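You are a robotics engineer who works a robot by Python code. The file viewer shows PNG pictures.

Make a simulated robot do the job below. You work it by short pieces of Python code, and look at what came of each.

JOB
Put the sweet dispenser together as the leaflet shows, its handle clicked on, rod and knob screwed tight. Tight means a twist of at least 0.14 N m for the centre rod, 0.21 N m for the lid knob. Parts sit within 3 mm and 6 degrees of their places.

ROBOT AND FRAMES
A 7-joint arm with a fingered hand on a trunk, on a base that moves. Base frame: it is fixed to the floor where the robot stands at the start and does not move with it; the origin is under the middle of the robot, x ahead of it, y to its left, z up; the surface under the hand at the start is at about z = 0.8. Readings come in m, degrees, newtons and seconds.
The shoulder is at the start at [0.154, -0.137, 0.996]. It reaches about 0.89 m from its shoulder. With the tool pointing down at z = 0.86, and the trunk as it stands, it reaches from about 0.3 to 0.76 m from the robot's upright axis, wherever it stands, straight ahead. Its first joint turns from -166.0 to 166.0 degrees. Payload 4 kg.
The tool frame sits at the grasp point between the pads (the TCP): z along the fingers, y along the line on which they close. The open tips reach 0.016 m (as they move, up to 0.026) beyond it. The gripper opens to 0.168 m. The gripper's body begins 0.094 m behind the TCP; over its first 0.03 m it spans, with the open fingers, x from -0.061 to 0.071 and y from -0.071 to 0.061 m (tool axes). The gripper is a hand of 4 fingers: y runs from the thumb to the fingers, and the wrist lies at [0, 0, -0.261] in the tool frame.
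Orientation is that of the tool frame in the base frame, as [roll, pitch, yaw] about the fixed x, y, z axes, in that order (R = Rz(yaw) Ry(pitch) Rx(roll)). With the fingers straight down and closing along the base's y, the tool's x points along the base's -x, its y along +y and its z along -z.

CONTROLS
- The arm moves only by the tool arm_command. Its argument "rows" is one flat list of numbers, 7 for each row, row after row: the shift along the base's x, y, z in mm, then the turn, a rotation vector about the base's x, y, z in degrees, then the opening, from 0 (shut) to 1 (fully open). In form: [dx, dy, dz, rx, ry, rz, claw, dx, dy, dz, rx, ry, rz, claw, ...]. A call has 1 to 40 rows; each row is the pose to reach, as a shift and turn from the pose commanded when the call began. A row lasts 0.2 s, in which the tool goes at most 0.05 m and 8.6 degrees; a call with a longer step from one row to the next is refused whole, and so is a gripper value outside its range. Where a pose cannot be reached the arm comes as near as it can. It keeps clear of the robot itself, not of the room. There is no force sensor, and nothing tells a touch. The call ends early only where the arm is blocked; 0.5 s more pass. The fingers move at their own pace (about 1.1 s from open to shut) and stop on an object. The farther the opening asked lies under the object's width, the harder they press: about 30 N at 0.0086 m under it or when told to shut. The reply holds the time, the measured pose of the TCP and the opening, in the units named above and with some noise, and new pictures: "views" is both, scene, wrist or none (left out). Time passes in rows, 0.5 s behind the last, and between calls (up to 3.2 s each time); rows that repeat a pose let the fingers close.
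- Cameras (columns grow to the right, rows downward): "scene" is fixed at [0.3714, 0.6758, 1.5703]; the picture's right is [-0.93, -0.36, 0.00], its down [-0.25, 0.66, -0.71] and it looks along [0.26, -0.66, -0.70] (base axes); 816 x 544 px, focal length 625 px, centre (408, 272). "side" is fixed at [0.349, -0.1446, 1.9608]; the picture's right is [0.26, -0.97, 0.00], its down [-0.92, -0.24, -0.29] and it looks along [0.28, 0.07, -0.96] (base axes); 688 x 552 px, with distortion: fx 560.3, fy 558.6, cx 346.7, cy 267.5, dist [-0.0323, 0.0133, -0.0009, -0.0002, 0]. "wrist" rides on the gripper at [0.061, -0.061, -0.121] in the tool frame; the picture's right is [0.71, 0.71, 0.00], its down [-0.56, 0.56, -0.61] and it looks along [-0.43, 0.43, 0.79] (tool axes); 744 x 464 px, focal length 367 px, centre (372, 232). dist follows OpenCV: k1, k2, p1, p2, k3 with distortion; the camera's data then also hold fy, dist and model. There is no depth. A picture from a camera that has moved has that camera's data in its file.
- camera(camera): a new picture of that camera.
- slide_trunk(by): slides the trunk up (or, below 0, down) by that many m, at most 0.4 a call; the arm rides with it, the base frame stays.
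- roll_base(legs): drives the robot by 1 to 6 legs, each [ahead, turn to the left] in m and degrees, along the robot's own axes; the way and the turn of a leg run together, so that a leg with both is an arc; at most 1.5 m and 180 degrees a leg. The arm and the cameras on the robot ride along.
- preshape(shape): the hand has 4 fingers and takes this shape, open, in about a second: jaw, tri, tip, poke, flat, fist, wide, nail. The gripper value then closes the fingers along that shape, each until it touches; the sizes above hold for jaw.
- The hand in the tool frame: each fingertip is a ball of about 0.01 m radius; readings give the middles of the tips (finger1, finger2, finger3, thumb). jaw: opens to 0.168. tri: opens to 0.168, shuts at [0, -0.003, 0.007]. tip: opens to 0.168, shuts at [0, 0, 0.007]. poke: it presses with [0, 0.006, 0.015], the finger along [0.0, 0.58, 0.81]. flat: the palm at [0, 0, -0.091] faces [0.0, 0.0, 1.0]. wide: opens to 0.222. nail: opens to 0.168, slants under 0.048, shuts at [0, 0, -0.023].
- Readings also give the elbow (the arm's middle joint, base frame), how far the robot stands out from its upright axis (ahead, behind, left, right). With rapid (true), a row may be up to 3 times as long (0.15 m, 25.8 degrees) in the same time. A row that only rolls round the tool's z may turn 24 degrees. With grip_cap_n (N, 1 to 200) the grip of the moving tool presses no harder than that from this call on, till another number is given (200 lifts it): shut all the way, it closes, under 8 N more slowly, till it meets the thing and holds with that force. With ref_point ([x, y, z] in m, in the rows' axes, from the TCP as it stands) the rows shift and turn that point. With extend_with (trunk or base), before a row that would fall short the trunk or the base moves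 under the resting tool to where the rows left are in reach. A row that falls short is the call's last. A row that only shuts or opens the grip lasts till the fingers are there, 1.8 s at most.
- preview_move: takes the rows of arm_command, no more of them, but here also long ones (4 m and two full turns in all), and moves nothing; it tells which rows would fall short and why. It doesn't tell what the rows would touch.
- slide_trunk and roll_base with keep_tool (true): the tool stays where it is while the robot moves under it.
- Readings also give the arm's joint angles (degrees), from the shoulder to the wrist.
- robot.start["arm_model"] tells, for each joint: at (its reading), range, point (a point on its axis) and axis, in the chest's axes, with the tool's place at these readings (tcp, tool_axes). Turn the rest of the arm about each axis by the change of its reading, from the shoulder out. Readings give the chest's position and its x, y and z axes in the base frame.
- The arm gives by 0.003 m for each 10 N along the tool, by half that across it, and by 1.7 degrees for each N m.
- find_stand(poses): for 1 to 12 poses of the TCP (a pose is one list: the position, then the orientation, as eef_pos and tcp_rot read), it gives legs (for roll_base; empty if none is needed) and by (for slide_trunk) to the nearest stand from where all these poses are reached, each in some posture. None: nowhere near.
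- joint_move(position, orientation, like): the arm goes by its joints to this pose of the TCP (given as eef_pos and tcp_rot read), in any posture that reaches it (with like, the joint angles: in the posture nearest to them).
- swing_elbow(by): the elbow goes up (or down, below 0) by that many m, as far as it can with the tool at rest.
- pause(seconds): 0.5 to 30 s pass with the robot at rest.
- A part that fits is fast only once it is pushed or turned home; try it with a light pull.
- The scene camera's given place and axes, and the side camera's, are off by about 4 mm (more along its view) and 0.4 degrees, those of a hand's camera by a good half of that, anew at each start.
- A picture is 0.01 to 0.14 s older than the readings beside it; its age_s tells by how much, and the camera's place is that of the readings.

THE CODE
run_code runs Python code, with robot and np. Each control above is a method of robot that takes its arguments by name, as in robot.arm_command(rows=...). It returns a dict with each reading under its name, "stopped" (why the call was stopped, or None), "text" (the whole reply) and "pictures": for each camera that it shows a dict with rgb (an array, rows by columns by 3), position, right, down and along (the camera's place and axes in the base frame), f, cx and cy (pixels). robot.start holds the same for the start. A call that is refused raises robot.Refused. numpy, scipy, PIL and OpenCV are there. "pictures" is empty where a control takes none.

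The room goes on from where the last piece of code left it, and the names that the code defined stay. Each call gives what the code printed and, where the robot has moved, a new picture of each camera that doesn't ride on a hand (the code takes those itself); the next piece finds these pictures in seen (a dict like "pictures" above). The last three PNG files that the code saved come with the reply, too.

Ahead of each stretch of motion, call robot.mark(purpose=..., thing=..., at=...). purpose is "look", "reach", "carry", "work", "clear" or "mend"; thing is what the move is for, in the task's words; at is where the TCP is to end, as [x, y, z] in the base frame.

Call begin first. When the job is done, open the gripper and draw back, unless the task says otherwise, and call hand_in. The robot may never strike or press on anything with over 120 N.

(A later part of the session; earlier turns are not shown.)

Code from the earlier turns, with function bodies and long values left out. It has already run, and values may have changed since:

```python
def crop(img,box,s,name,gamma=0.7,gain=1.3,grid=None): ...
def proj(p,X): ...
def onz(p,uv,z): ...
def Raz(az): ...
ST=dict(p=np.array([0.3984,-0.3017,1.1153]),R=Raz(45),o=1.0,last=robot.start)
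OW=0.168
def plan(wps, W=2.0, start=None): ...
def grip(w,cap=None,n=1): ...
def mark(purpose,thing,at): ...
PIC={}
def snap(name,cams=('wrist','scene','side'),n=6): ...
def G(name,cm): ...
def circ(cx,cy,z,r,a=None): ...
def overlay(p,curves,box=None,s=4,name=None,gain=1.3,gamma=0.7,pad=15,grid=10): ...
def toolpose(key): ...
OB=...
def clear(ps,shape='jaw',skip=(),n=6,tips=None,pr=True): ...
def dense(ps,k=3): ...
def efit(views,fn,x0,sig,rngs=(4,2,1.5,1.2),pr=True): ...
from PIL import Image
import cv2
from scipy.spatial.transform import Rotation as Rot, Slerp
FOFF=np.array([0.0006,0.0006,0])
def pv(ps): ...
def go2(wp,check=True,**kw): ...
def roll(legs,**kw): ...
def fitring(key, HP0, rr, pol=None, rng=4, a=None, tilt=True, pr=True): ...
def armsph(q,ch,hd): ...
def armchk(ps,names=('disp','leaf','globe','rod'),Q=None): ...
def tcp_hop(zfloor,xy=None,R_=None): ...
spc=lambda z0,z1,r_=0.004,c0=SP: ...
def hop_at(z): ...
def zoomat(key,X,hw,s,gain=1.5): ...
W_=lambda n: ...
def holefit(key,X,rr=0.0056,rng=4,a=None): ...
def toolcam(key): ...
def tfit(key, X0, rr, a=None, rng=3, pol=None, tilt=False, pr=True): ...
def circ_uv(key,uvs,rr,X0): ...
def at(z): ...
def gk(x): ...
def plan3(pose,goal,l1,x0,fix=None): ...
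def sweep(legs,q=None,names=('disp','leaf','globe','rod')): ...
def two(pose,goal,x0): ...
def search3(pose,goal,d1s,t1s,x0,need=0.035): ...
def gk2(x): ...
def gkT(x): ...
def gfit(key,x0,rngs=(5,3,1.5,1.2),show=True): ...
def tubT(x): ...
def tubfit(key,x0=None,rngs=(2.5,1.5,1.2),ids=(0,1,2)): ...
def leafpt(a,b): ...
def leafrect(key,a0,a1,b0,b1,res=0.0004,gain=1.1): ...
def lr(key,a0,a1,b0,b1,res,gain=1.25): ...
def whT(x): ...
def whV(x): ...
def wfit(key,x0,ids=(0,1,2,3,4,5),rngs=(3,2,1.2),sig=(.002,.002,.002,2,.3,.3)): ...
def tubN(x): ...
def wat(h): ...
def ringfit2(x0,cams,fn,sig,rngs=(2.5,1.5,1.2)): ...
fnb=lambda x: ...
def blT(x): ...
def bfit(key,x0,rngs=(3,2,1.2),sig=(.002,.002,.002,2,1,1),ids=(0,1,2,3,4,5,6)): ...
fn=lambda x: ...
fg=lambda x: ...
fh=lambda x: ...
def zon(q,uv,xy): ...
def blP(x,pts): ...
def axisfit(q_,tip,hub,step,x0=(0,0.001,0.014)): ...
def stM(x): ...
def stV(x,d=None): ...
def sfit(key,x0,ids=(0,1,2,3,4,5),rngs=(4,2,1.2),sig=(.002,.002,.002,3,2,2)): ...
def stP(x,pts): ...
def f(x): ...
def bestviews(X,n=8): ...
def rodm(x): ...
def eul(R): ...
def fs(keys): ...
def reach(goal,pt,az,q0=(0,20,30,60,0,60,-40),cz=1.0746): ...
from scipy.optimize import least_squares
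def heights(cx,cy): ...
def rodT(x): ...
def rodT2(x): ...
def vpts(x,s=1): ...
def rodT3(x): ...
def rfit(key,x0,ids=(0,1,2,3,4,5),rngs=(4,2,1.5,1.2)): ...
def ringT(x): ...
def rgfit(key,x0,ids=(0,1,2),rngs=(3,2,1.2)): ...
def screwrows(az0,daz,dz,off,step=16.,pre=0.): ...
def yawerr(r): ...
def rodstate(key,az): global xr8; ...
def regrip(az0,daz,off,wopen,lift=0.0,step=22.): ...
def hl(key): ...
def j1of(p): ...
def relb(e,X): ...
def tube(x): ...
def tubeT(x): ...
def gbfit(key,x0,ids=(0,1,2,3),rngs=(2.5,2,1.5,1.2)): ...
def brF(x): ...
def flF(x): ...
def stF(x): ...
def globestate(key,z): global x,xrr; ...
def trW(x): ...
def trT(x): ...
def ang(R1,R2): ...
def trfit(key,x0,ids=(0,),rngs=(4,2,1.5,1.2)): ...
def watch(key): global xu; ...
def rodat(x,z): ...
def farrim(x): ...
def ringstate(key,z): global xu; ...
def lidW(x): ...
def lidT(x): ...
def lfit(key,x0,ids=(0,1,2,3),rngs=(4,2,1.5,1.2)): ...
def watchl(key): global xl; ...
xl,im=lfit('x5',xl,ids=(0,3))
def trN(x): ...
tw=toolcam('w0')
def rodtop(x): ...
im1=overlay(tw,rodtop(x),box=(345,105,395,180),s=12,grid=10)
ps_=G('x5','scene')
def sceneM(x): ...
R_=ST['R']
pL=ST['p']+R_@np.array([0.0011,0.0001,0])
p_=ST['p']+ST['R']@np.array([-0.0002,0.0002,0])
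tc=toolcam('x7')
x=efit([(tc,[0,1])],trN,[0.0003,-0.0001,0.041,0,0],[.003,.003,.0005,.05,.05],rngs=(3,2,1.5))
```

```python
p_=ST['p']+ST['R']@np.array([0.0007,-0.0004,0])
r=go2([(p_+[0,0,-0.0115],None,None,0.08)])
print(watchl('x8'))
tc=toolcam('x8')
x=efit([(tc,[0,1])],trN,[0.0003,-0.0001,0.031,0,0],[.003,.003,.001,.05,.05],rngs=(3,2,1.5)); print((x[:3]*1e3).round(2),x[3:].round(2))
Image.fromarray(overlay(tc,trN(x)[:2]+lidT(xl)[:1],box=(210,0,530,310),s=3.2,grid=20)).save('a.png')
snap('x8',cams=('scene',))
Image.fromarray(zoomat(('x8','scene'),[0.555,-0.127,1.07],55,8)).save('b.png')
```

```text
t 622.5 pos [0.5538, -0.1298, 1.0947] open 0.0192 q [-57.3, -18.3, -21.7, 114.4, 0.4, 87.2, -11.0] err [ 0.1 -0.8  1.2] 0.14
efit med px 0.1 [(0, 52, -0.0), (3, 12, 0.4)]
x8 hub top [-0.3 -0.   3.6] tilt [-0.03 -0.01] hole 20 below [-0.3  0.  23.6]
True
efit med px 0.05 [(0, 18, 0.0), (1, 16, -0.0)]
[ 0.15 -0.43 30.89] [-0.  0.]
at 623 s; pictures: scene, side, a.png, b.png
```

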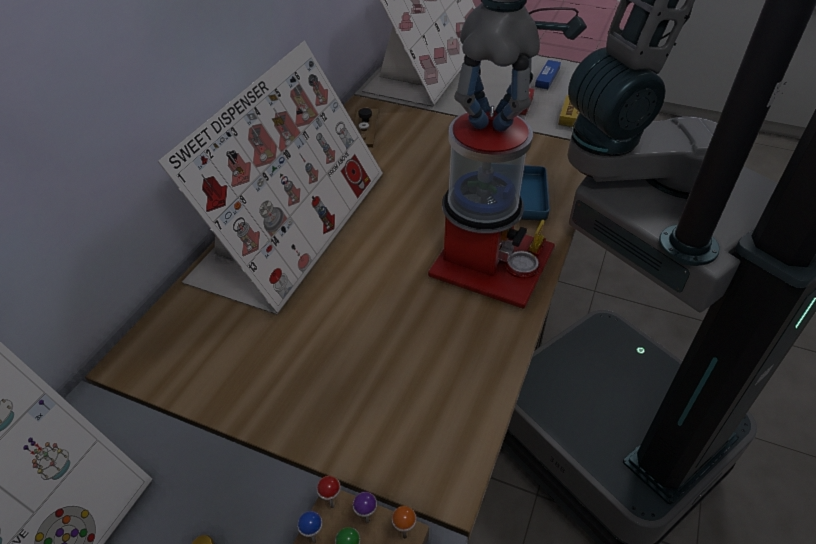

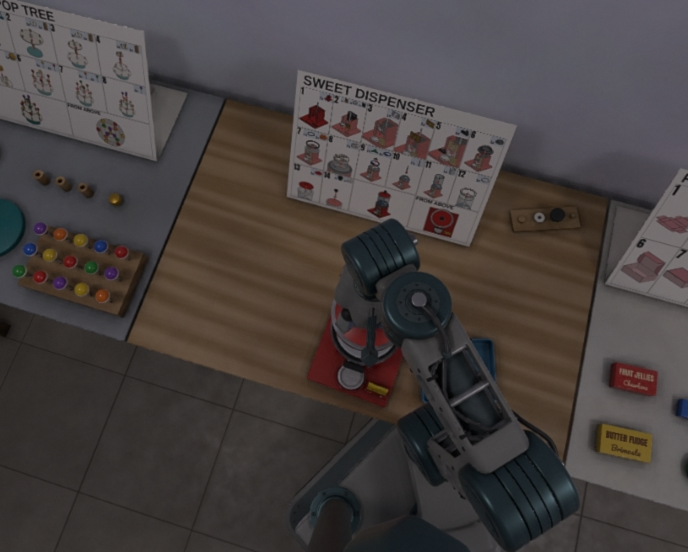

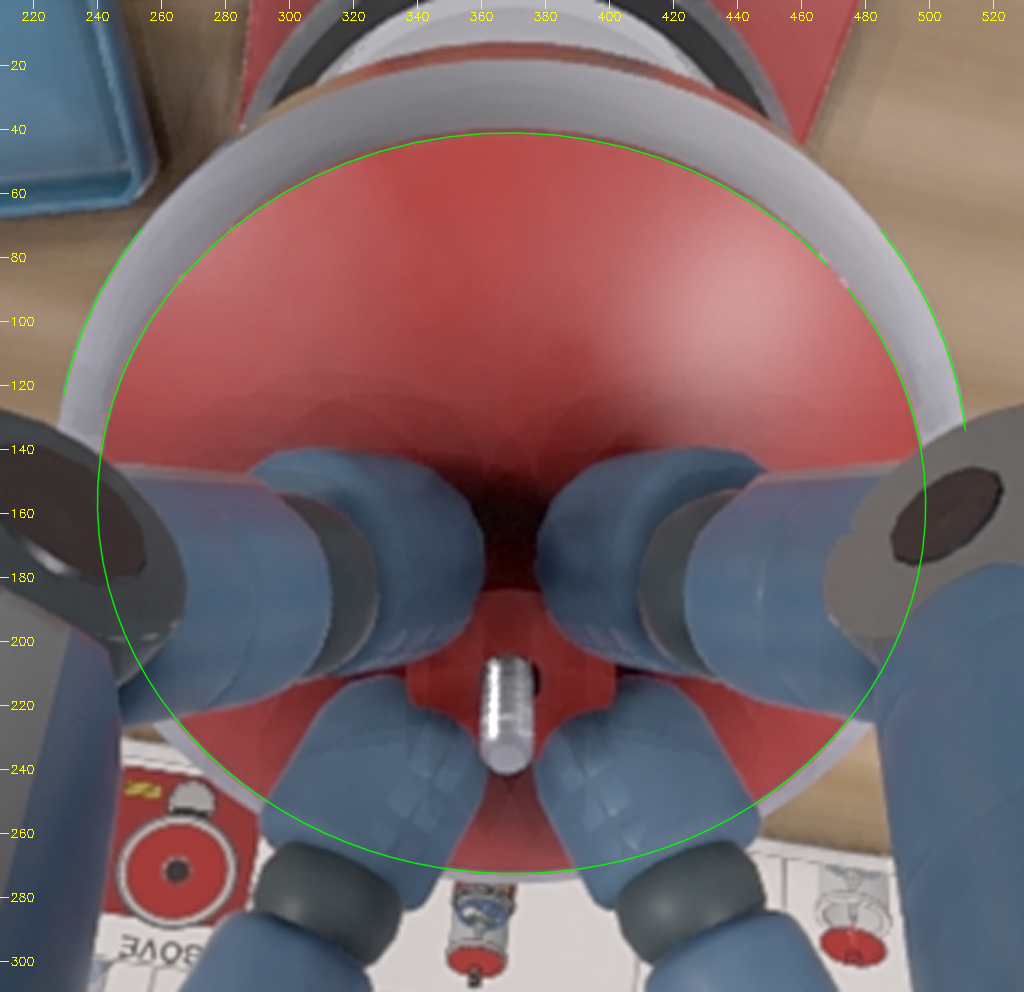

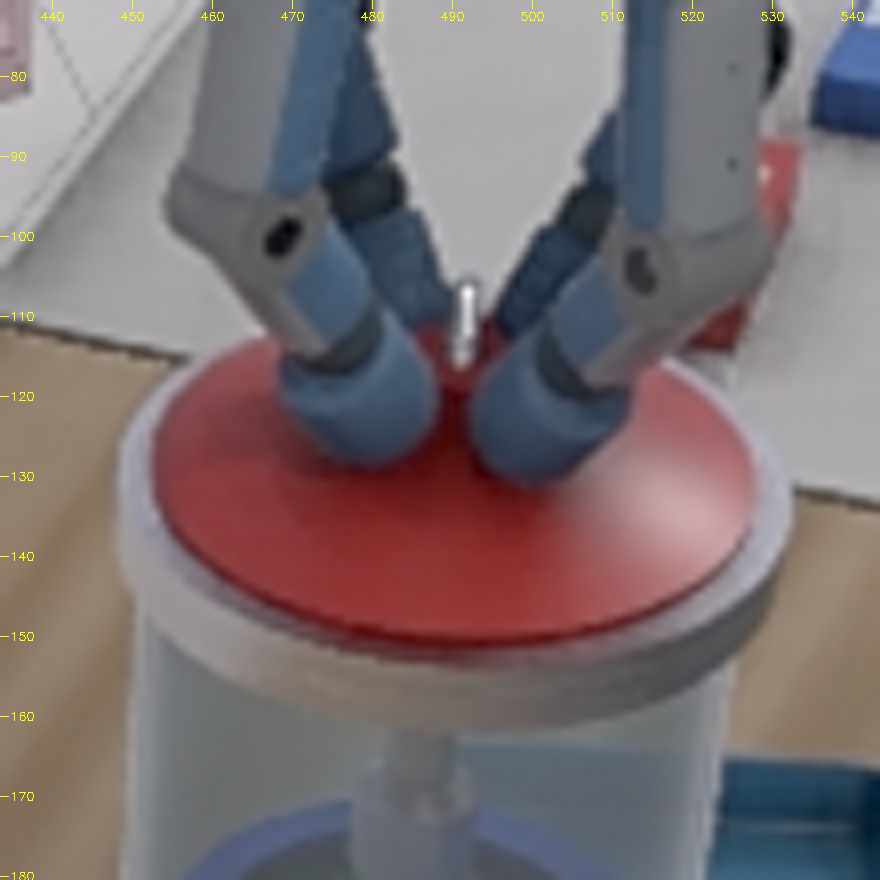

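```python
print([k for k in PIC if k[1]=='wrist'][-80:])
ims=[]
for k in ('s1','s4'):
    p=G(k,'wrist'); print(k,toolpose((k,'wrist'))[0],proj(p,np.array([[0.9132,-0.4316,0.8206],[0.9255,-0.4675,0.83]])))
    Image.fromarray(zoomat((k,'wrist'),[0.919,-0.449,0.82],70,7)).save(k+'.png')
```

```text
[('q9', 'wrist'), ('r1', 'wrist'), ('r2', 'wrist'), ('r3', 'wrist'), ('r4', 'wrist'), ('r5', 'wrist'), ('r6', 'wrist'), ('r7', 'wrist'), ('r8', 'wrist'), ('r9', 'wrist'), ('r10', 'wrist'), ('s1', 'wrist'), ('s2', 'wrist'), ('s3', 'wrist'), ('s4', 'wrist'), ('s5', 'wrist'), ('s6', 'wrist'), ('s7', 'wrist'), ('s8', 'wrist'), ('s9', 'wrist'), ('s10', 'wrist'), ('s11', 'wrist'), ('s12', 'wrist'), ('s13', 'wrist'), ('s14', 'wrist'), ('s15', 'wrist'), ('s16', 'wrist'), ('s17', 'wrist'), ('s18', 'wrist'), ('s19', 'wrist'), ('s20', 'wrist'), ('s21', 'wrist'), ('s22', 'wrist'), ('s23', 'wrist'), ('s24', 'wrist'), ('s25', 'wrist'), ('s26', 'wrist'), ('s27', 'wrist'), ('s28', 'wrist'), ('s29', 'wrist'), ('t0', 'wrist'), ('t1', 'wrist'), ('t2', 'wrist'), ('t3', 'wrist'), ('t4', 'wrist'), ('t5', 'wrist'), ('t6', 'wrist'), ('t6b', 'wrist'), ('t7', 'wrist'), ('u1', 'wrist'), ('u2', 'wrist'), ('u3', 'wrist'), ('u4', 'wrist'), ('u5', 'wrist'), ('u6', 'wrist'), ('u6b', 'wrist'), ('u6c', 'wrist'), ('u7', 'wrist'), ('u8', 'wrist'), ('v1', 'wrist'), ('v2', 'wrist'), ('v3', 'wrist'), ('v4', 'wrist'), ('v50', 'wrist'), ('v51', 'wrist'), ('v60', 'wrist'), ('v61', 'wrist'), ('v7', 'wrist'), ('v8', 'wrist'), ('v9', 'wrist'), ('w0', 'wrist'), ('x1', 'wrist'), ('x2', 'wrist'), ('x3', 'wrist'), ('x40', 'wrist'), ('x41', 'wrist'), ('x5', 'wrist'), ('x6', 'wrist'), ('x7', 'wrist'), ('x8', 'wrist')]
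s1 [ 0.87108112 -0.48955018  0.91965213] [[471.20886597 164.10185422]
 [420.34603834 197.72826989]]
s4 [ 0.93560182 -0.50463943  0.91088329] [[497.28936797  56.08166148]
 [433.32459274 100.83185597]]
at 623 s; pictures: s1.png, s4.png
```

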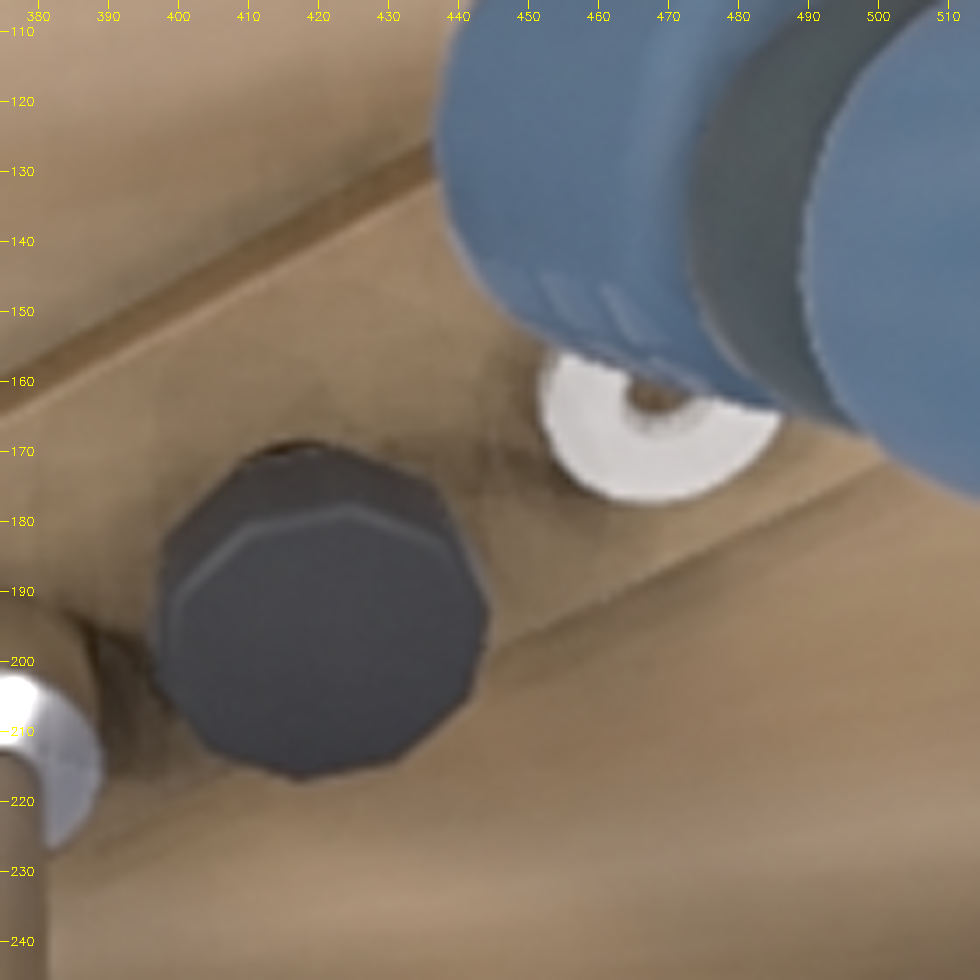

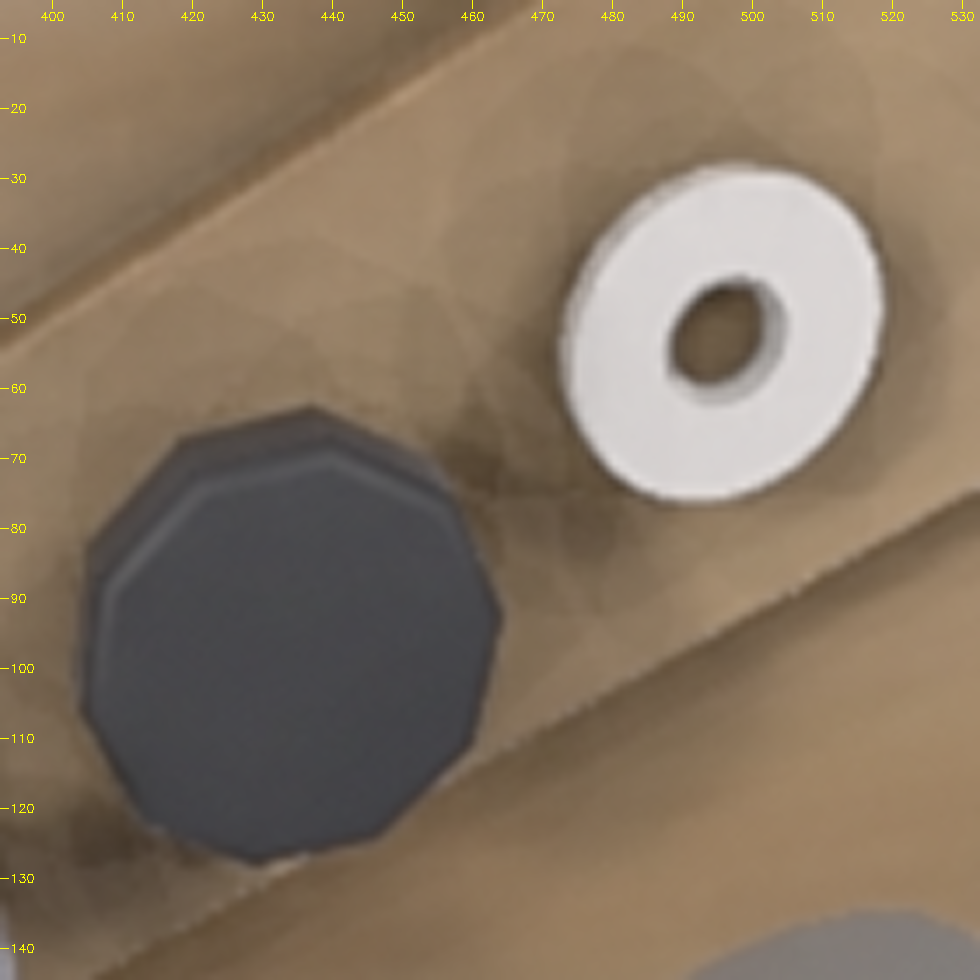

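```python
ks=[]
for k in PIC:
    if k[1]!='wrist': continue
    try:
        p=G(*k); X=np.array([[0.919,-0.449,0.825]]); d=(X[0]-p['position'])@np.array(p['along'])
        uv=proj(p,X)[0]
        if 0.05<d<0.45 and 20<uv[0]<724 and 20<uv[1]<400: ks.append(k); print(k[0],round(d,3),uv.round(),np.round(p['position'],3))
    except Exception as e: pass
tiles=[]
for k in ks[:20]:
    p=G(*k); d=(np.array([0.919,-0.449,0.825])-p['position'])@np.array(p['along']); hw=int(367*0.05/d)
    im=zoomat(k,[0.919,-0.449,0.825],hw,2); im=cv2.resize(im,(300,300)); cv2.putText(im,k[0],(5,290),0,0.8,(0,255,0),2); tiles.append(im)
while len(tiles)%5: tiles.append(np.zeros((300,300,3),np.uint8))
Image.fromarray(np.vstack([np.hstack(tiles[i:i+5]) for i in range(0,len(tiles),5)])).save('a.png')
Image.fromarray(np.hstack([zoomat(('ref12','scene'),[0.919,-0.449,0.82],30,12,gain=2),zoomat(('ref12','side'),[0.919,-0.449,0.82],30,12,gain=2)])).save('b.png')
```

```text
leafR 0.391 [129. 156.] [ 0.657 -0.174  1.11 ]
box1 0.376 [150. 366.] [ 0.646 -0.145  1.036]
box4 0.407 [704. 367.] [ 0.593 -0.042  1.052]
box5 0.407 [704. 365.] [ 0.592 -0.042  1.053]
m1 0.318 [179. 230.] [ 0.703 -0.587  1.077]
m2 0.192 [ 58. 323.] [ 0.726 -0.568  0.946]
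m3 0.192 [ 58. 323.] [ 0.726 -0.568  0.947]
m4 0.238 [119. 245.] [ 0.726 -0.566  1.007]
n1 0.176 [246. 160.] [ 0.822 -0.418  0.985]
n2 0.148 [233. 216.] [ 0.819 -0.424  0.945]
n3 0.147 [232. 216.] [ 0.819 -0.424  0.944]
n4 0.185 [264. 165.] [ 0.818 -0.426  0.991]
r9 0.445 [ 48. 339.] [ 0.47  -0.142  1.096]
s1 0.241 [446. 180.] [ 0.79  -0.469  1.036]
s2 0.174 [472.  96.] [ 0.853 -0.482  1.002]
s3 0.172 [473.  90.] [ 0.856 -0.483  1.002]
s4 0.193 [466.  78.] [ 0.855 -0.484  1.027]
x1 0.295 [178. 362.] [ 0.632 -0.343  0.993]
x40 0.313 [194. 339.] [ 0.631 -0.347  1.015]
x41 0.441 [218. 237.] [ 0.613 -0.317  1.168]
at 623 s; pictures: a.png, b.png
```

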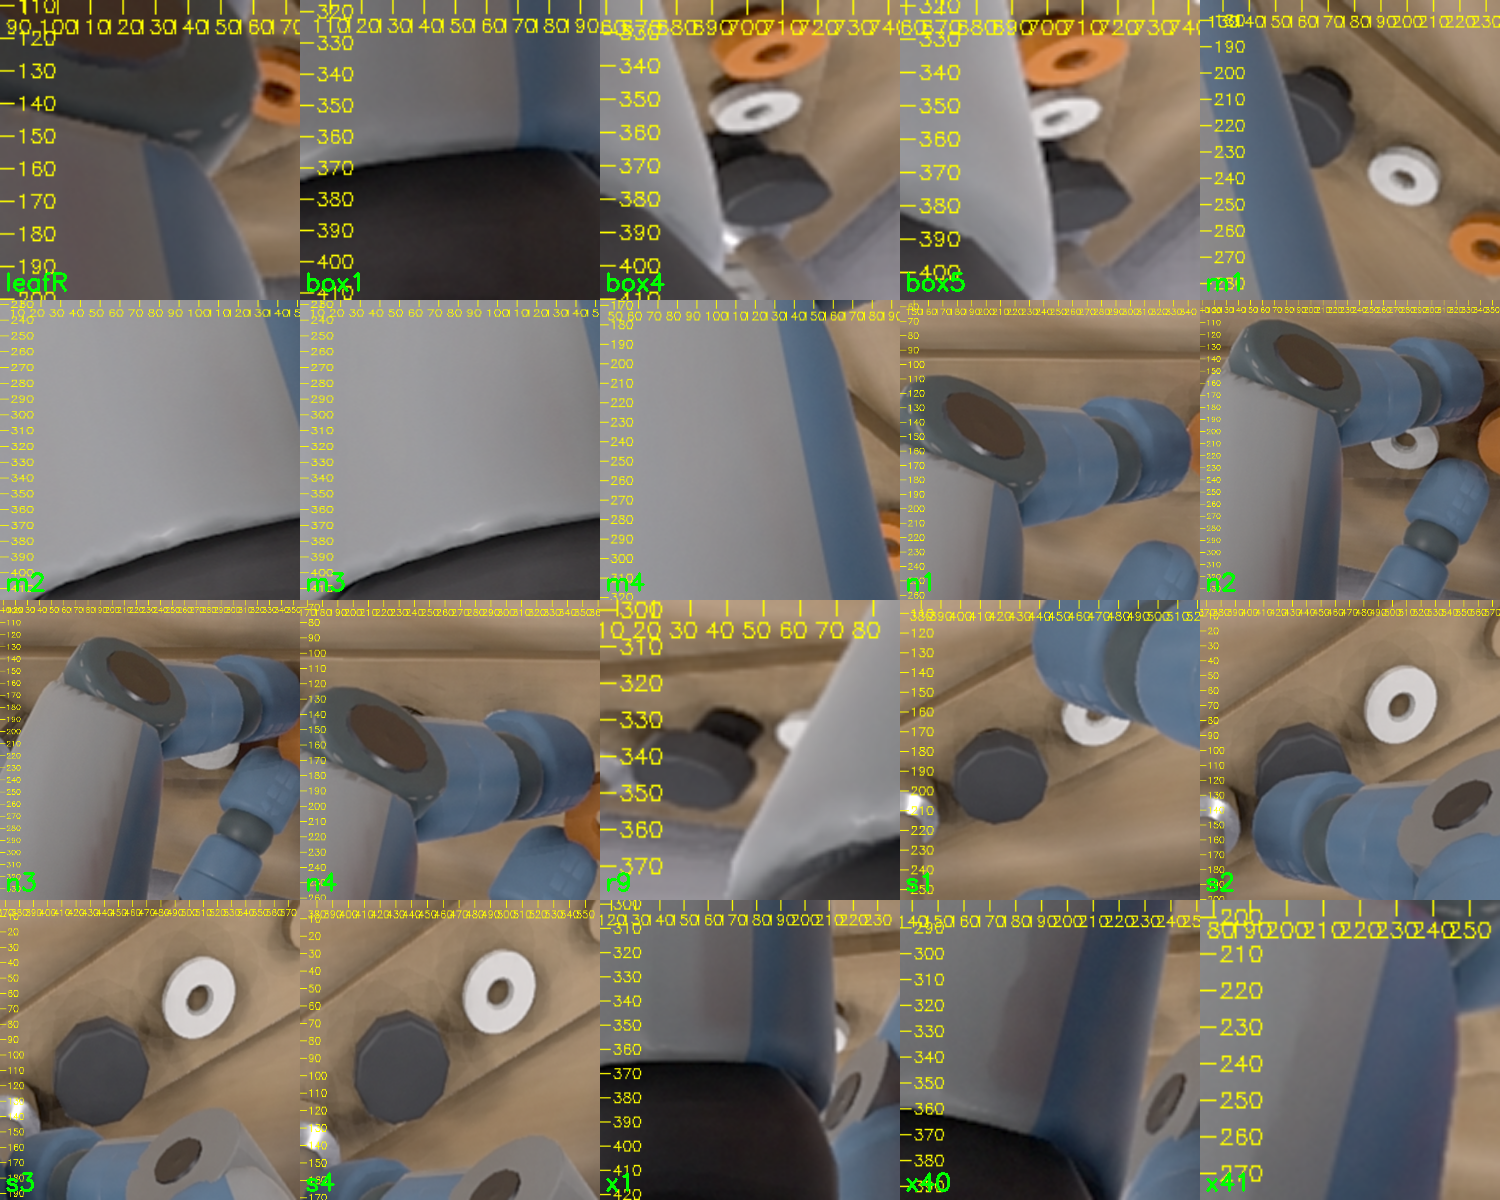

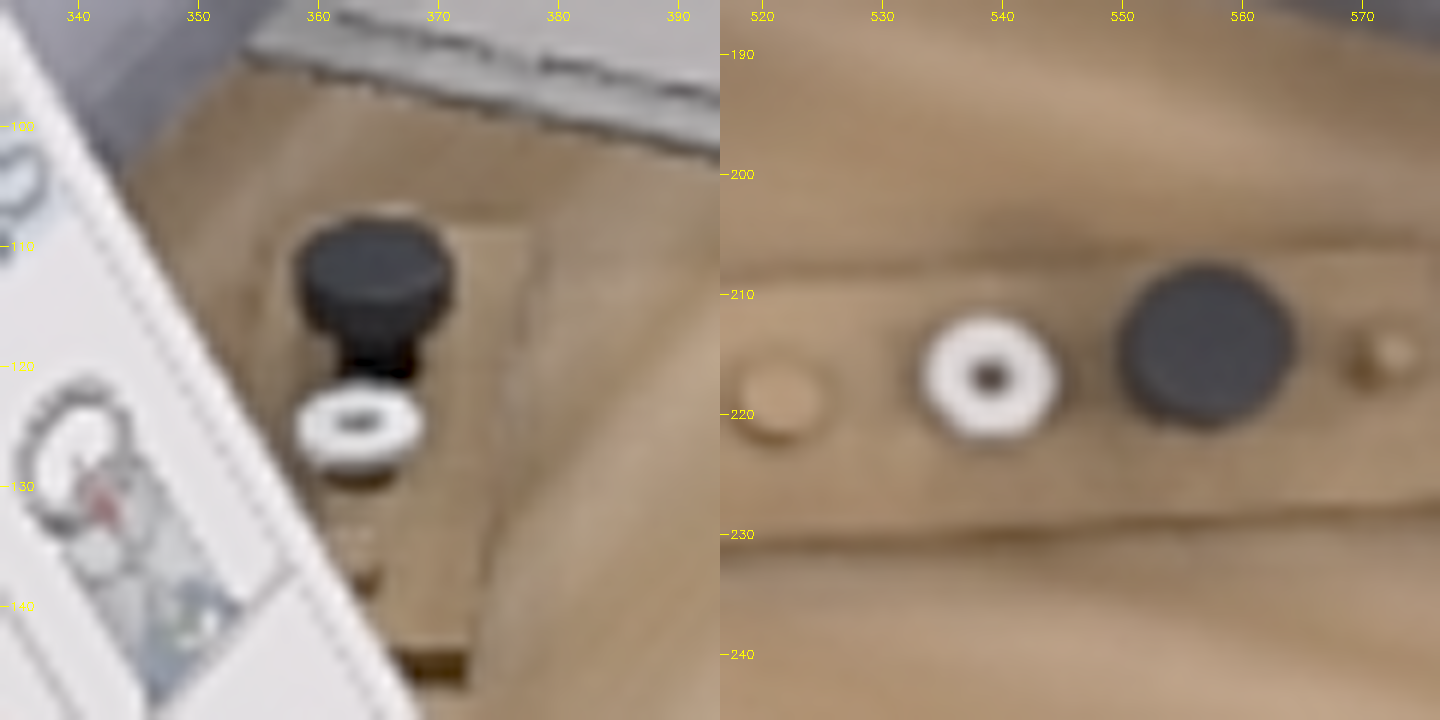

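```python
def poly(cx,cy,z,r,ph,n=10,m=5,a0=0,a1=None):
    out=[]
    for k in range(a0,n if a1 is None else a1):
        A_=np.radians(ph+k*360/n); B_=np.radians(ph+(k+1)*360/n)
        P0=np.array([cx+r*np.cos(A_),cy+r*np.sin(A_),z]); P1=np.array([cx+r*np.cos(B_),cy+r*np.sin(B_),z])
        out.append(np.array([P0+(P1-P0)*t for t in np.linspace(0.2,0.8,m)]))
    return out
def washM(x):
    cx,cy,z,ro,ri=x; return [circ(cx,cy,z,ro,np.arange(-110,111,8)),circ(cx,cy,z,ri,np.arange(100,261,12))]
for kk in (('s2',),('s3',),('s4',),('s2','s3','s4','m1')):
    x=efit([(G(k,'wrist'),[0,1]) for k in kk],washM,[0.9132,-0.4316,0.8206,0.0115,0.0038],[.003,.003,.0001 if len(kk)==1 else .003,.001,.001],rngs=(6,4,2,1.5)); print(kk,(x*1e3).round(2))
p=G('s4','wrist')
# knob corners picked in s4 (silhouette far side = top edge)
for z in (0.828,0.832,0.836):
    P_=np.array([onz(p,u,v,z) for u,v in [(464,93),(460,111),(446.5,124),(429,128),(413,121.5),(404,106)]]) if onz.__code__.co_argcount==4 else np.array([onz(p,np.array(uv),z) for uv in [(464,93),(460,111),(446.5,124),(429,128),(413,121.5),(404,106)]])
    f=least_squares(lambda y:np.hypot(P_[:,0]-y[0],P_[:,1]-y[1])-y[2],[0.925,-0.467,0.015]).x
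    print(z,(f*1e3).round(1),np.degrees(np.arctan2(P_[:,1]-f[1],P_[:,0]-f[0])).round(1))
```

```text
efit med px 0.07 [(0, 28, -0.0), (1, 14, -0.0)]
('s2',) [ 912.73 -431.65  820.6    11.14    4.29]
efit med px 0.09 [(0, 26, -0.0), (1, 14, -0.0)]
('s3',) [ 912.57 -432.1   820.6    11.13    4.29]
efit med px 0.07 [(0, 26, -0.0), (1, 14, -0.1)]
('s4',) [ 911.7  -432.15  820.6    11.19    4.19]
efit med px 0.34 [(0, 28, 0.3), (1, 14, -0.4), (0, 27, 0.0), (1, 14, -0.1), (0, 26, -0.6), (1, 14, 0.9), (0, 28, -0.1), (1, 14, 0.1)]
('s2', 's3', 's4', 'm1') [ 912.06 -432.37  822.31   10.95    4.3 ]
0.828 [ 925.4 -467.    16.1] [ 89.1  54.2  19.  -16.5 -52.8 -89.8]
0.832 [ 924.  -467.3   15.8] [ 89.1  54.2  19.  -16.5 -52.8 -89.8]
0.836 [ 922.6 -467.7   15.5] [ 89.1  54.2  19.  -16.5 -52.8 -89.8]
at 623 s; pictures: none, as the robot has not moved
```

```python
def knobW(cx,cy,zt,r=0.0158,hh=0.011,rn=0.008,zb=0.8085,ph=18.5):
    a=ph+np.arange(0,361,36)
    return [circ(cx,cy,zt,r,a),circ(cx,cy,zt-hh,r,a),circ(cx,cy,zb,rn,np.arange(0,361,15))]
def sheet(cv,keys,X,half=0.028,sz=450):
    t=[]
    for k in keys:
        p=G(*k); d=(np.array(X)-p['position'])@np.array(p['along']); hw=int(p['f']*half/d); u,v=proj(p,np.array([X]))[0]
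        b=(int(max(0,u-hw)),int(max(0,v-hw)),int(min(p['rgb'].shape[1],u+hw)),int(v+hw)); s=sz/(2*hw)
        im=overlay(p,cv,box=b,s=s,gain=2.2,grid=None); o=np.zeros((sz,sz,3),np.uint8); o[:min(sz,im.shape[0]),:min(sz,im.shape[1])]=im[:sz,:sz]; cv2.putText(o,k[0]+k[1],(5,sz-8),0,0.7,(0,255,255),2); t.append(o)
    while len(t)%3: t.append(np.zeros((sz,sz,3),np.uint8))
    return np.vstack([np.hstack(t[i:i+3]) for i in range(0,len(t),3)])
KS=[('s1','wrist'),('s3','wrist'),('s4','wrist'),('r9','wrist'),('box4','wrist'),('m1','wrist'),('ref12','scene'),('ref12','side')]
Image.fromarray(sheet(knobW(0.9235,-0.4673,0.8345)+[circ(0.9125,-0.432,0.8206,0.0111)],KS,[0.921,-0.458,0.824],0.034)).save('a.png')
```

```text
at 623 s; pictures: a.png
```

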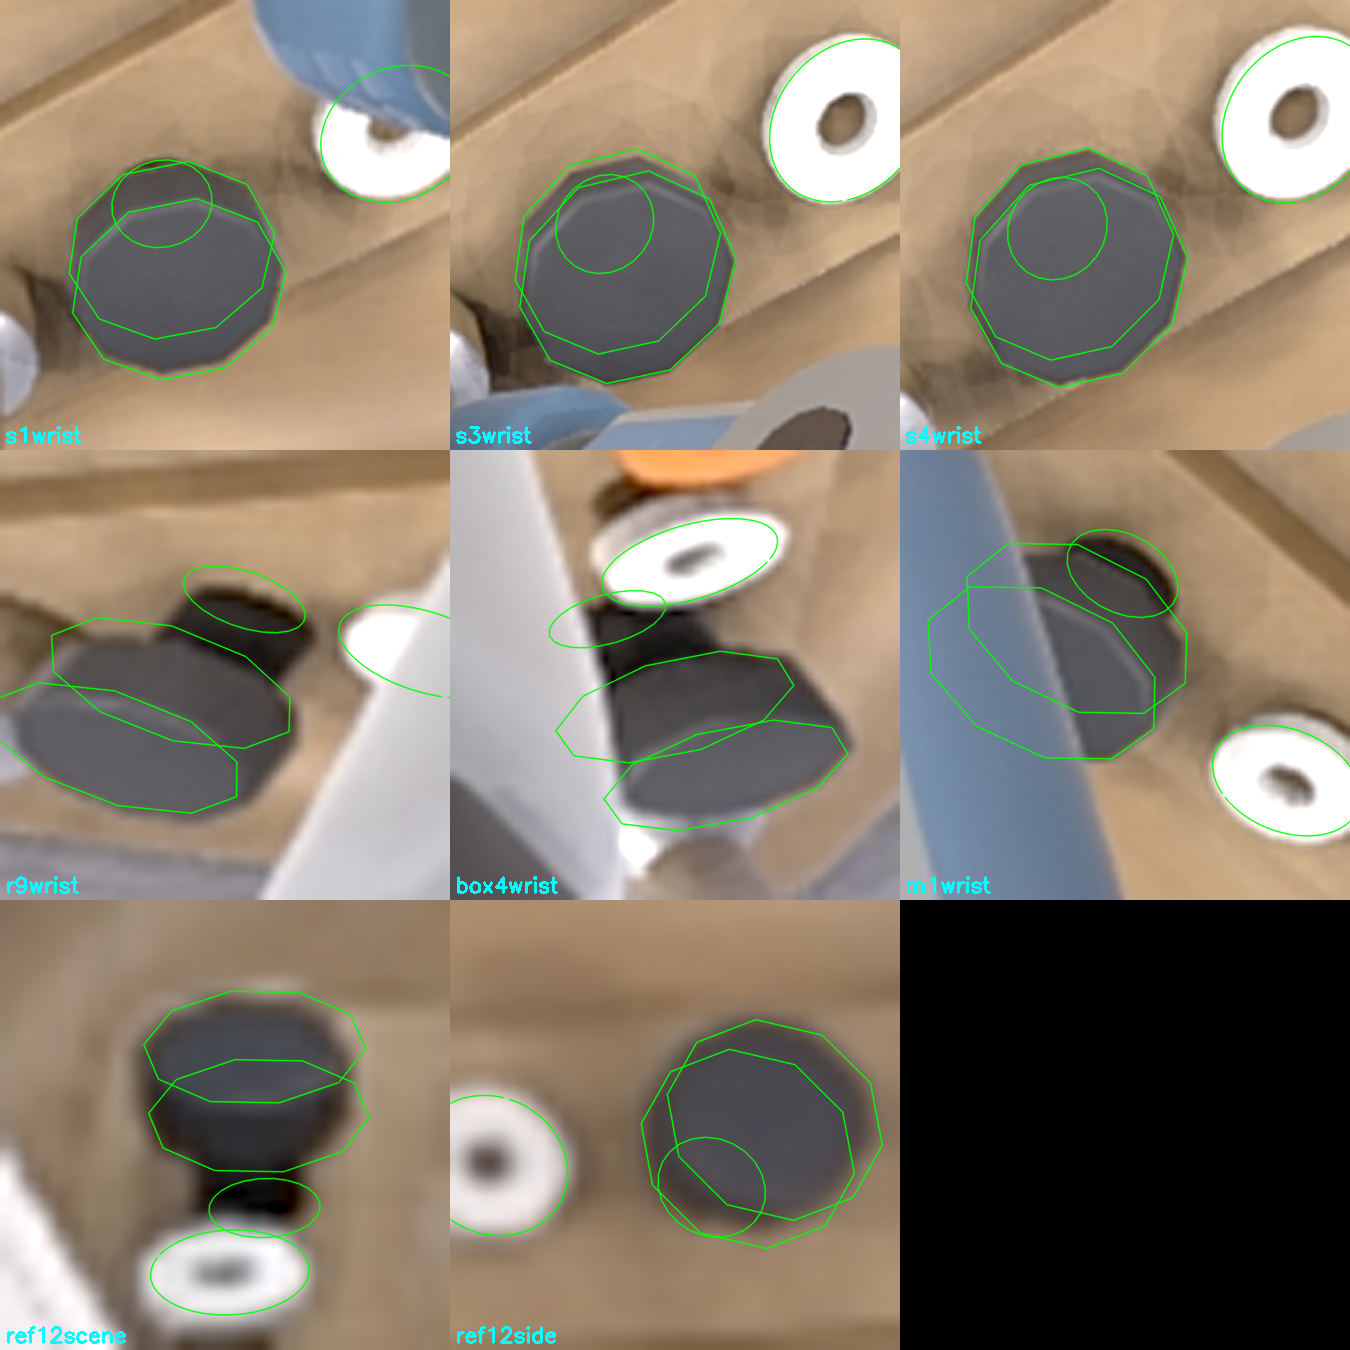

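```python
Xw=np.array([0.9125,-0.4319,0.8206]); Xk=np.array([0.9238,-0.4673,0.834])
uk=(Xk-Xw)[:2]; uk/=np.linalg.norm(uk); azw=np.degrees(np.arctan2(uk[1],uk[0]))+90; print(azw)
Rw=Raz(azw); cw=np.r_[Xw[:2]-0.0025*uk,0]
pw=lambda z:cw+[0,0,z]-Rw@FOFF
p0=ST['p'].copy()
st_=dict(p=p0,R=ST['R'],o=0.05/OW)
wp=[(p0+[0,0,0.048],None,0.05,0.5),([0.66,-0.25,1.135],Raz(13),0.05,0.9),([0.84,-0.395,0.96],Rw,0.046,0.9),(pw(0.895),Rw,0.044,0.6),(pw(0.862),Rw,0.044,0.4)]
ps=plan(wp,start=st_); print(len(ps),pv(ps)[:300])
print(OB.keys())
print(clear(dense(ps)))
print(armchk(ps,names=('disp','leaf','globe','rod','leaf3')))
```

```text
17.703553069824437
22 every row is in reach
fingertips at the last pose, as now bent (base frame): [[0.896, -0.422, 0.855], [0.921, -0.415, 0.855], [0.929, -0.439, 0.855], [0.905, -0.447, 0.854]]
dict_keys(['table', 'plate', 'wl', 'wr', 'wb', 'pl', 'pr', 'spindle', 'leaf', 'globe', 'hopper', 'lid', 'rod', 'blue', 'topring', 'tray', 'dish', 'sign', 'box', 'signfoot', 'spout', 'chute', 'floor', 'shelf', 'leg', 'apron', 'boss', 'lidhub', 'rack', 'step', 'tub', 'washer', 'knob', 'handle', 'lolli', 'gasket', 'leaf2', 'wall', 'bluetab', 'whub', 'stirrer', 'leaf3'])
clear: rod -1.2(r0,f1), knob 13.1(r65,f2), topring 21.5(r2,f3), washer 29.0(r65,f2), globe 29.1(r2,f3), rack 36.3(r65,f0)
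[('rod', (np.float64(-0.0012042938727755519), 0, 1)), ('knob', (np.float64(0.013125798611408994), 65, 2)), ('topring', (np.float64(0.02151448081440676), 2, 3)), ('washer', (np.float64(0.02902763163921724), 65, 2)), ('globe', (np.float64(0.029072783772592037), 2, 3)), ('rack', (np.float64(0.036299999999999825), 65, 0))]
arm: {'disp': (171, 21, 3), 'leaf': (72, 21, 15), 'globe': (139, 21, 5), 'rod': (195, 21, 5), 'leaf3': (151, 21, 15)} ik err 0.0 margin [106. 117.  62.  34.  84.  19. 104.] end [-21.  -5.  52.  62.  -0.  66. -68.]
None
at 623 s; pictures: scene, side
```

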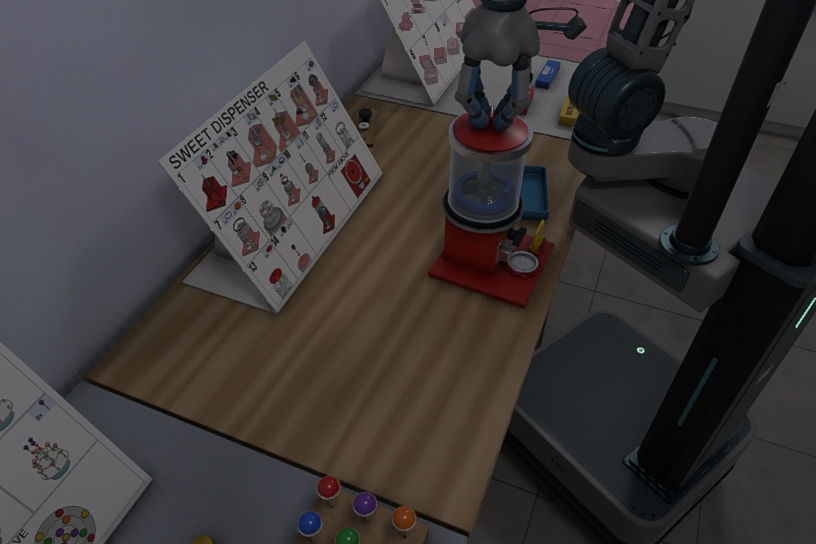

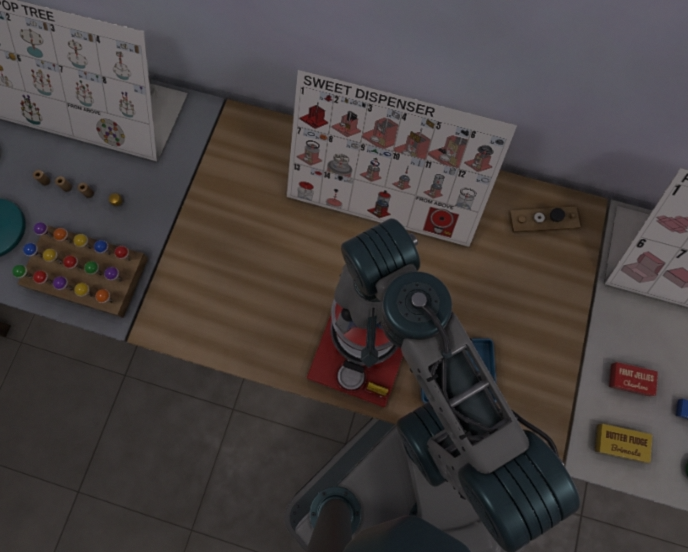

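```python
mark('clear','red lid',p0+[0,0,0.048])
r=grip(0.05)
r=go2([(p0+[0,0,0.048],None,0.05,0.5)])
snap('y0',cams=('wrist',),n=4)
mark('reach','washer',pw(0.8256))
r=go2(wp[1:])
snap('y1')
tc=toolcam('y1')
def washT(x):
    cx,cy,z,ax,ay=x[:5]; ro,ri=(x[5:7] if len(x)>5 else WD); R_=Rot.from_rotvec(np.radians([ax,ay,0])).as_matrix(); o=np.array([cx,cy,z])
    cur=[circ(0,0,0,ro,135+np.arange(-100,101,8)),circ(0,0,0,ri,-45+np.arange(-80,81,12)),circ(0,0,0.004,ro,-45+np.arange(-60,61,8))]
    return [o+cv@R_.T for cv in cur]
Pt,Rt=toolpose(('y1','wrist')); w_=Rt.T@(Xw-Pt)-FOFF; k_=Rt.T@(Xk-Pt)-FOFF; print(w_*1e3,k_*1e3)
WD=[0.0115,0.0042]
Image.fromarray(overlay(tc,washT(np.r_[w_,0,0])+[circ(*k_,0.0155)],box=(220,80,480,280),s=4.5,grid=20)).save('a.png')
Image.fromarray(crop(PIC['y0','wrist']['rgb'],(200,0,540,300),3,None)).save('b.png')
```

```text
t 623.9 pos [0.5553, -0.1288, 1.0936] rot [179.9, 0.0, 145.0] open 0.0504 q [-57.3, -18.3, -21.7, 114.6, 0.5, 87.0, -11.1] stopped None err mm [1.6 0.2 0.1] deg 0.1
tips [[0.0352, 0.0, 0.0061], [0.0006, 0.0348, 0.0075], [-0.0345, -0.0007, 0.0066], [0.0, -0.0348, 0.0073]]
t 625.4 pos [0.553, -0.1292, 1.1417] open 0.0503 q [-57.5, -17.8, -20.4, 103.9, -0.2, 96.4, -10.6] err [-0.7 -0.2  0.2] 0.1
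t 629.9 pos [0.9132, -0.4312, 0.8625] open 0.0441 q [-20.1, -6.4, 52.9, 60.8, -0.7, 66.2, -66.5] err [ 1.2 -0.9  0.5] 0.32
[-1.66461963 -4.59927149 41.06587198] [-28.07487805 -30.6346344   27.46234945]
at 630 s; pictures: scene, side, a.png, b.png
```

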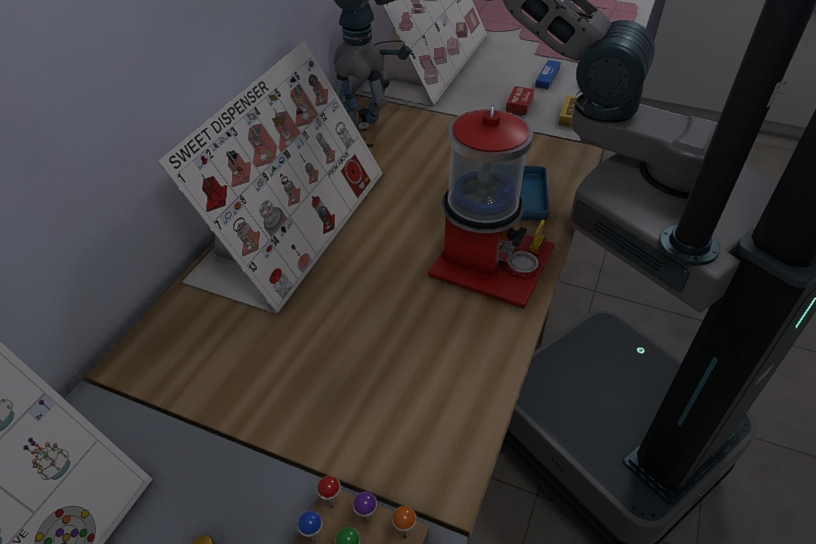

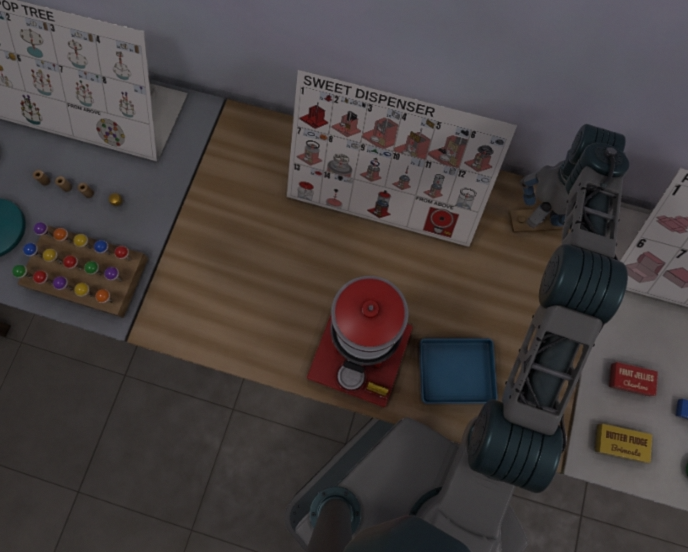

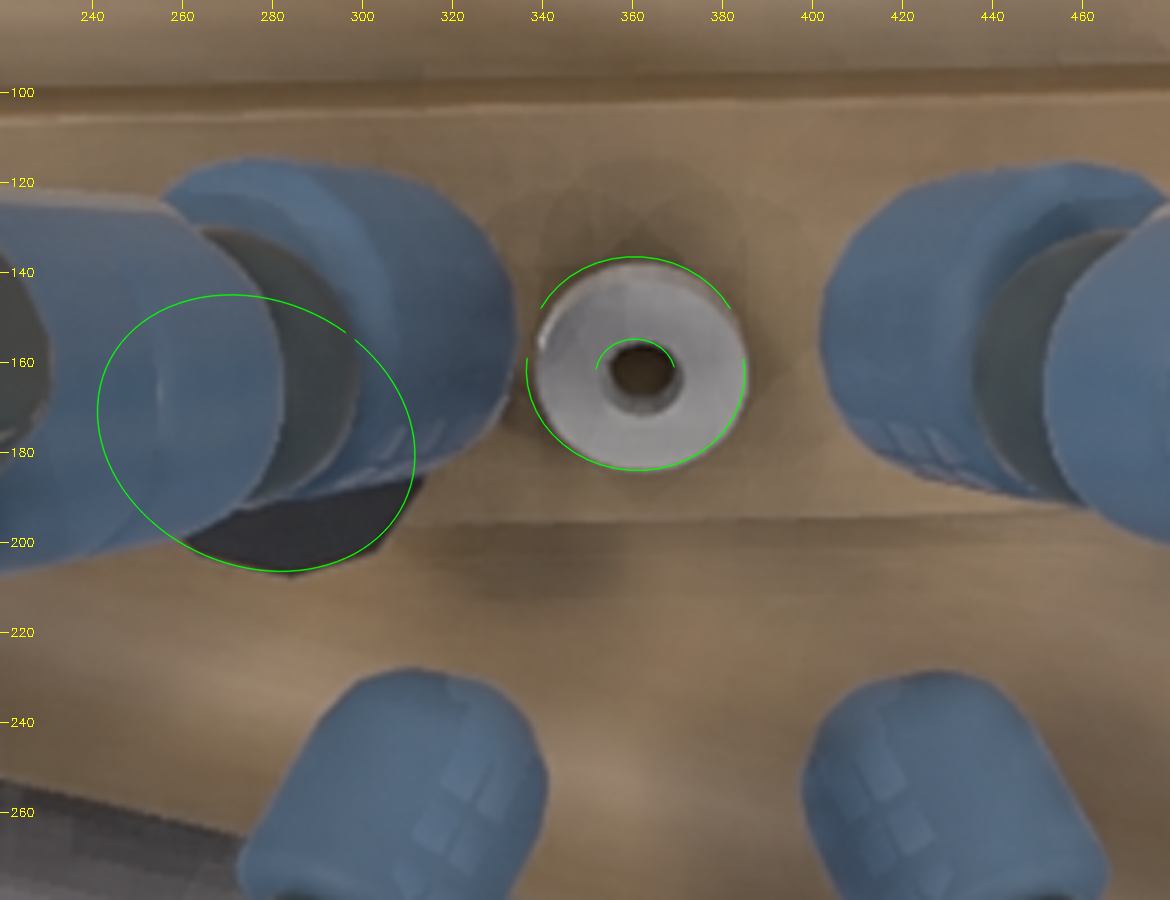

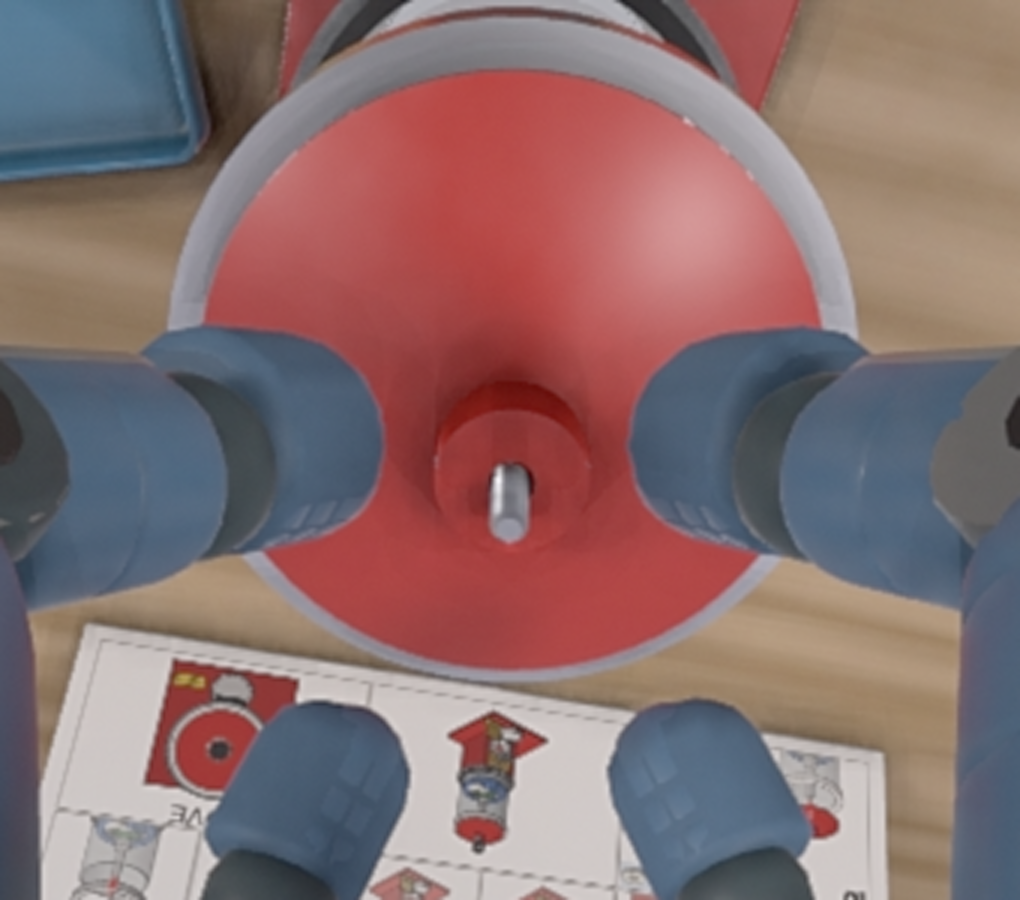

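```python
x=efit([(tc,[0,1,2])],washT,np.r_[w_,0,0,0.0115,0.0042],[.003,.003,.0001,.05,.05,.001,.001],rngs=(4,2,1.5,1.2)); print((x*1e3).round(2)); WD=list(x[5:7]); xw=x[:5].copy()
def knobT(x):
    cx,cy,z,ph=x; return poly(cx,cy,z,0.0155,ph)
# knob corners in tool frame: bearing b -> tool angle
phT=np.degrees(np.arctan2(*(Rt.T@[np.cos(np.radians(18.5)),np.sin(np.radians(18.5)),0])[1::-1]))%36; print(phT)
cv=knobT(np.r_[k_,phT]); uv=[proj(tc,c_).mean(0) for c_ in cv]; print(np.round(uv))
ids=[i for i,u in enumerate(uv) if u[1]>190 and u[0]>265]; print(ids)
xk=efit([(tc,ids)],knobT,np.r_[k_,phT],[.003,.003,.0001,2],rngs=(4,2,1.5)); print((xk[:3]*1e3).round(1),xk[3])
Image.fromarray(overlay(tc,washT(x)+knobT(xk),box=(240,120,400,220),s=8,grid=20)).save('a.png')
```

```text
efit med px 0.09 [(0, 26, -0.0), (1, 13, 0.0), (2, 14, 0.0)]
[-1.44 -3.85 41.07  0.45 -0.17 11.13  4.13]
25.91716888827503
[[310. 177.]
 [306. 194.]
 [292. 204.]
 [272. 204.]
 [254. 194.]
 [244. 178.]
 [246. 160.]
 [260. 148.]
 [282. 148.]
 [301. 159.]]
[1, 2, 3]
efit med px 0.09 [(1, 5, -0.1), (2, 5, 0.1), (3, 5, -0.1)]
[-28.1 -29.5  27.5] 26.032276657725642
at 630 s; pictures: a.png
```

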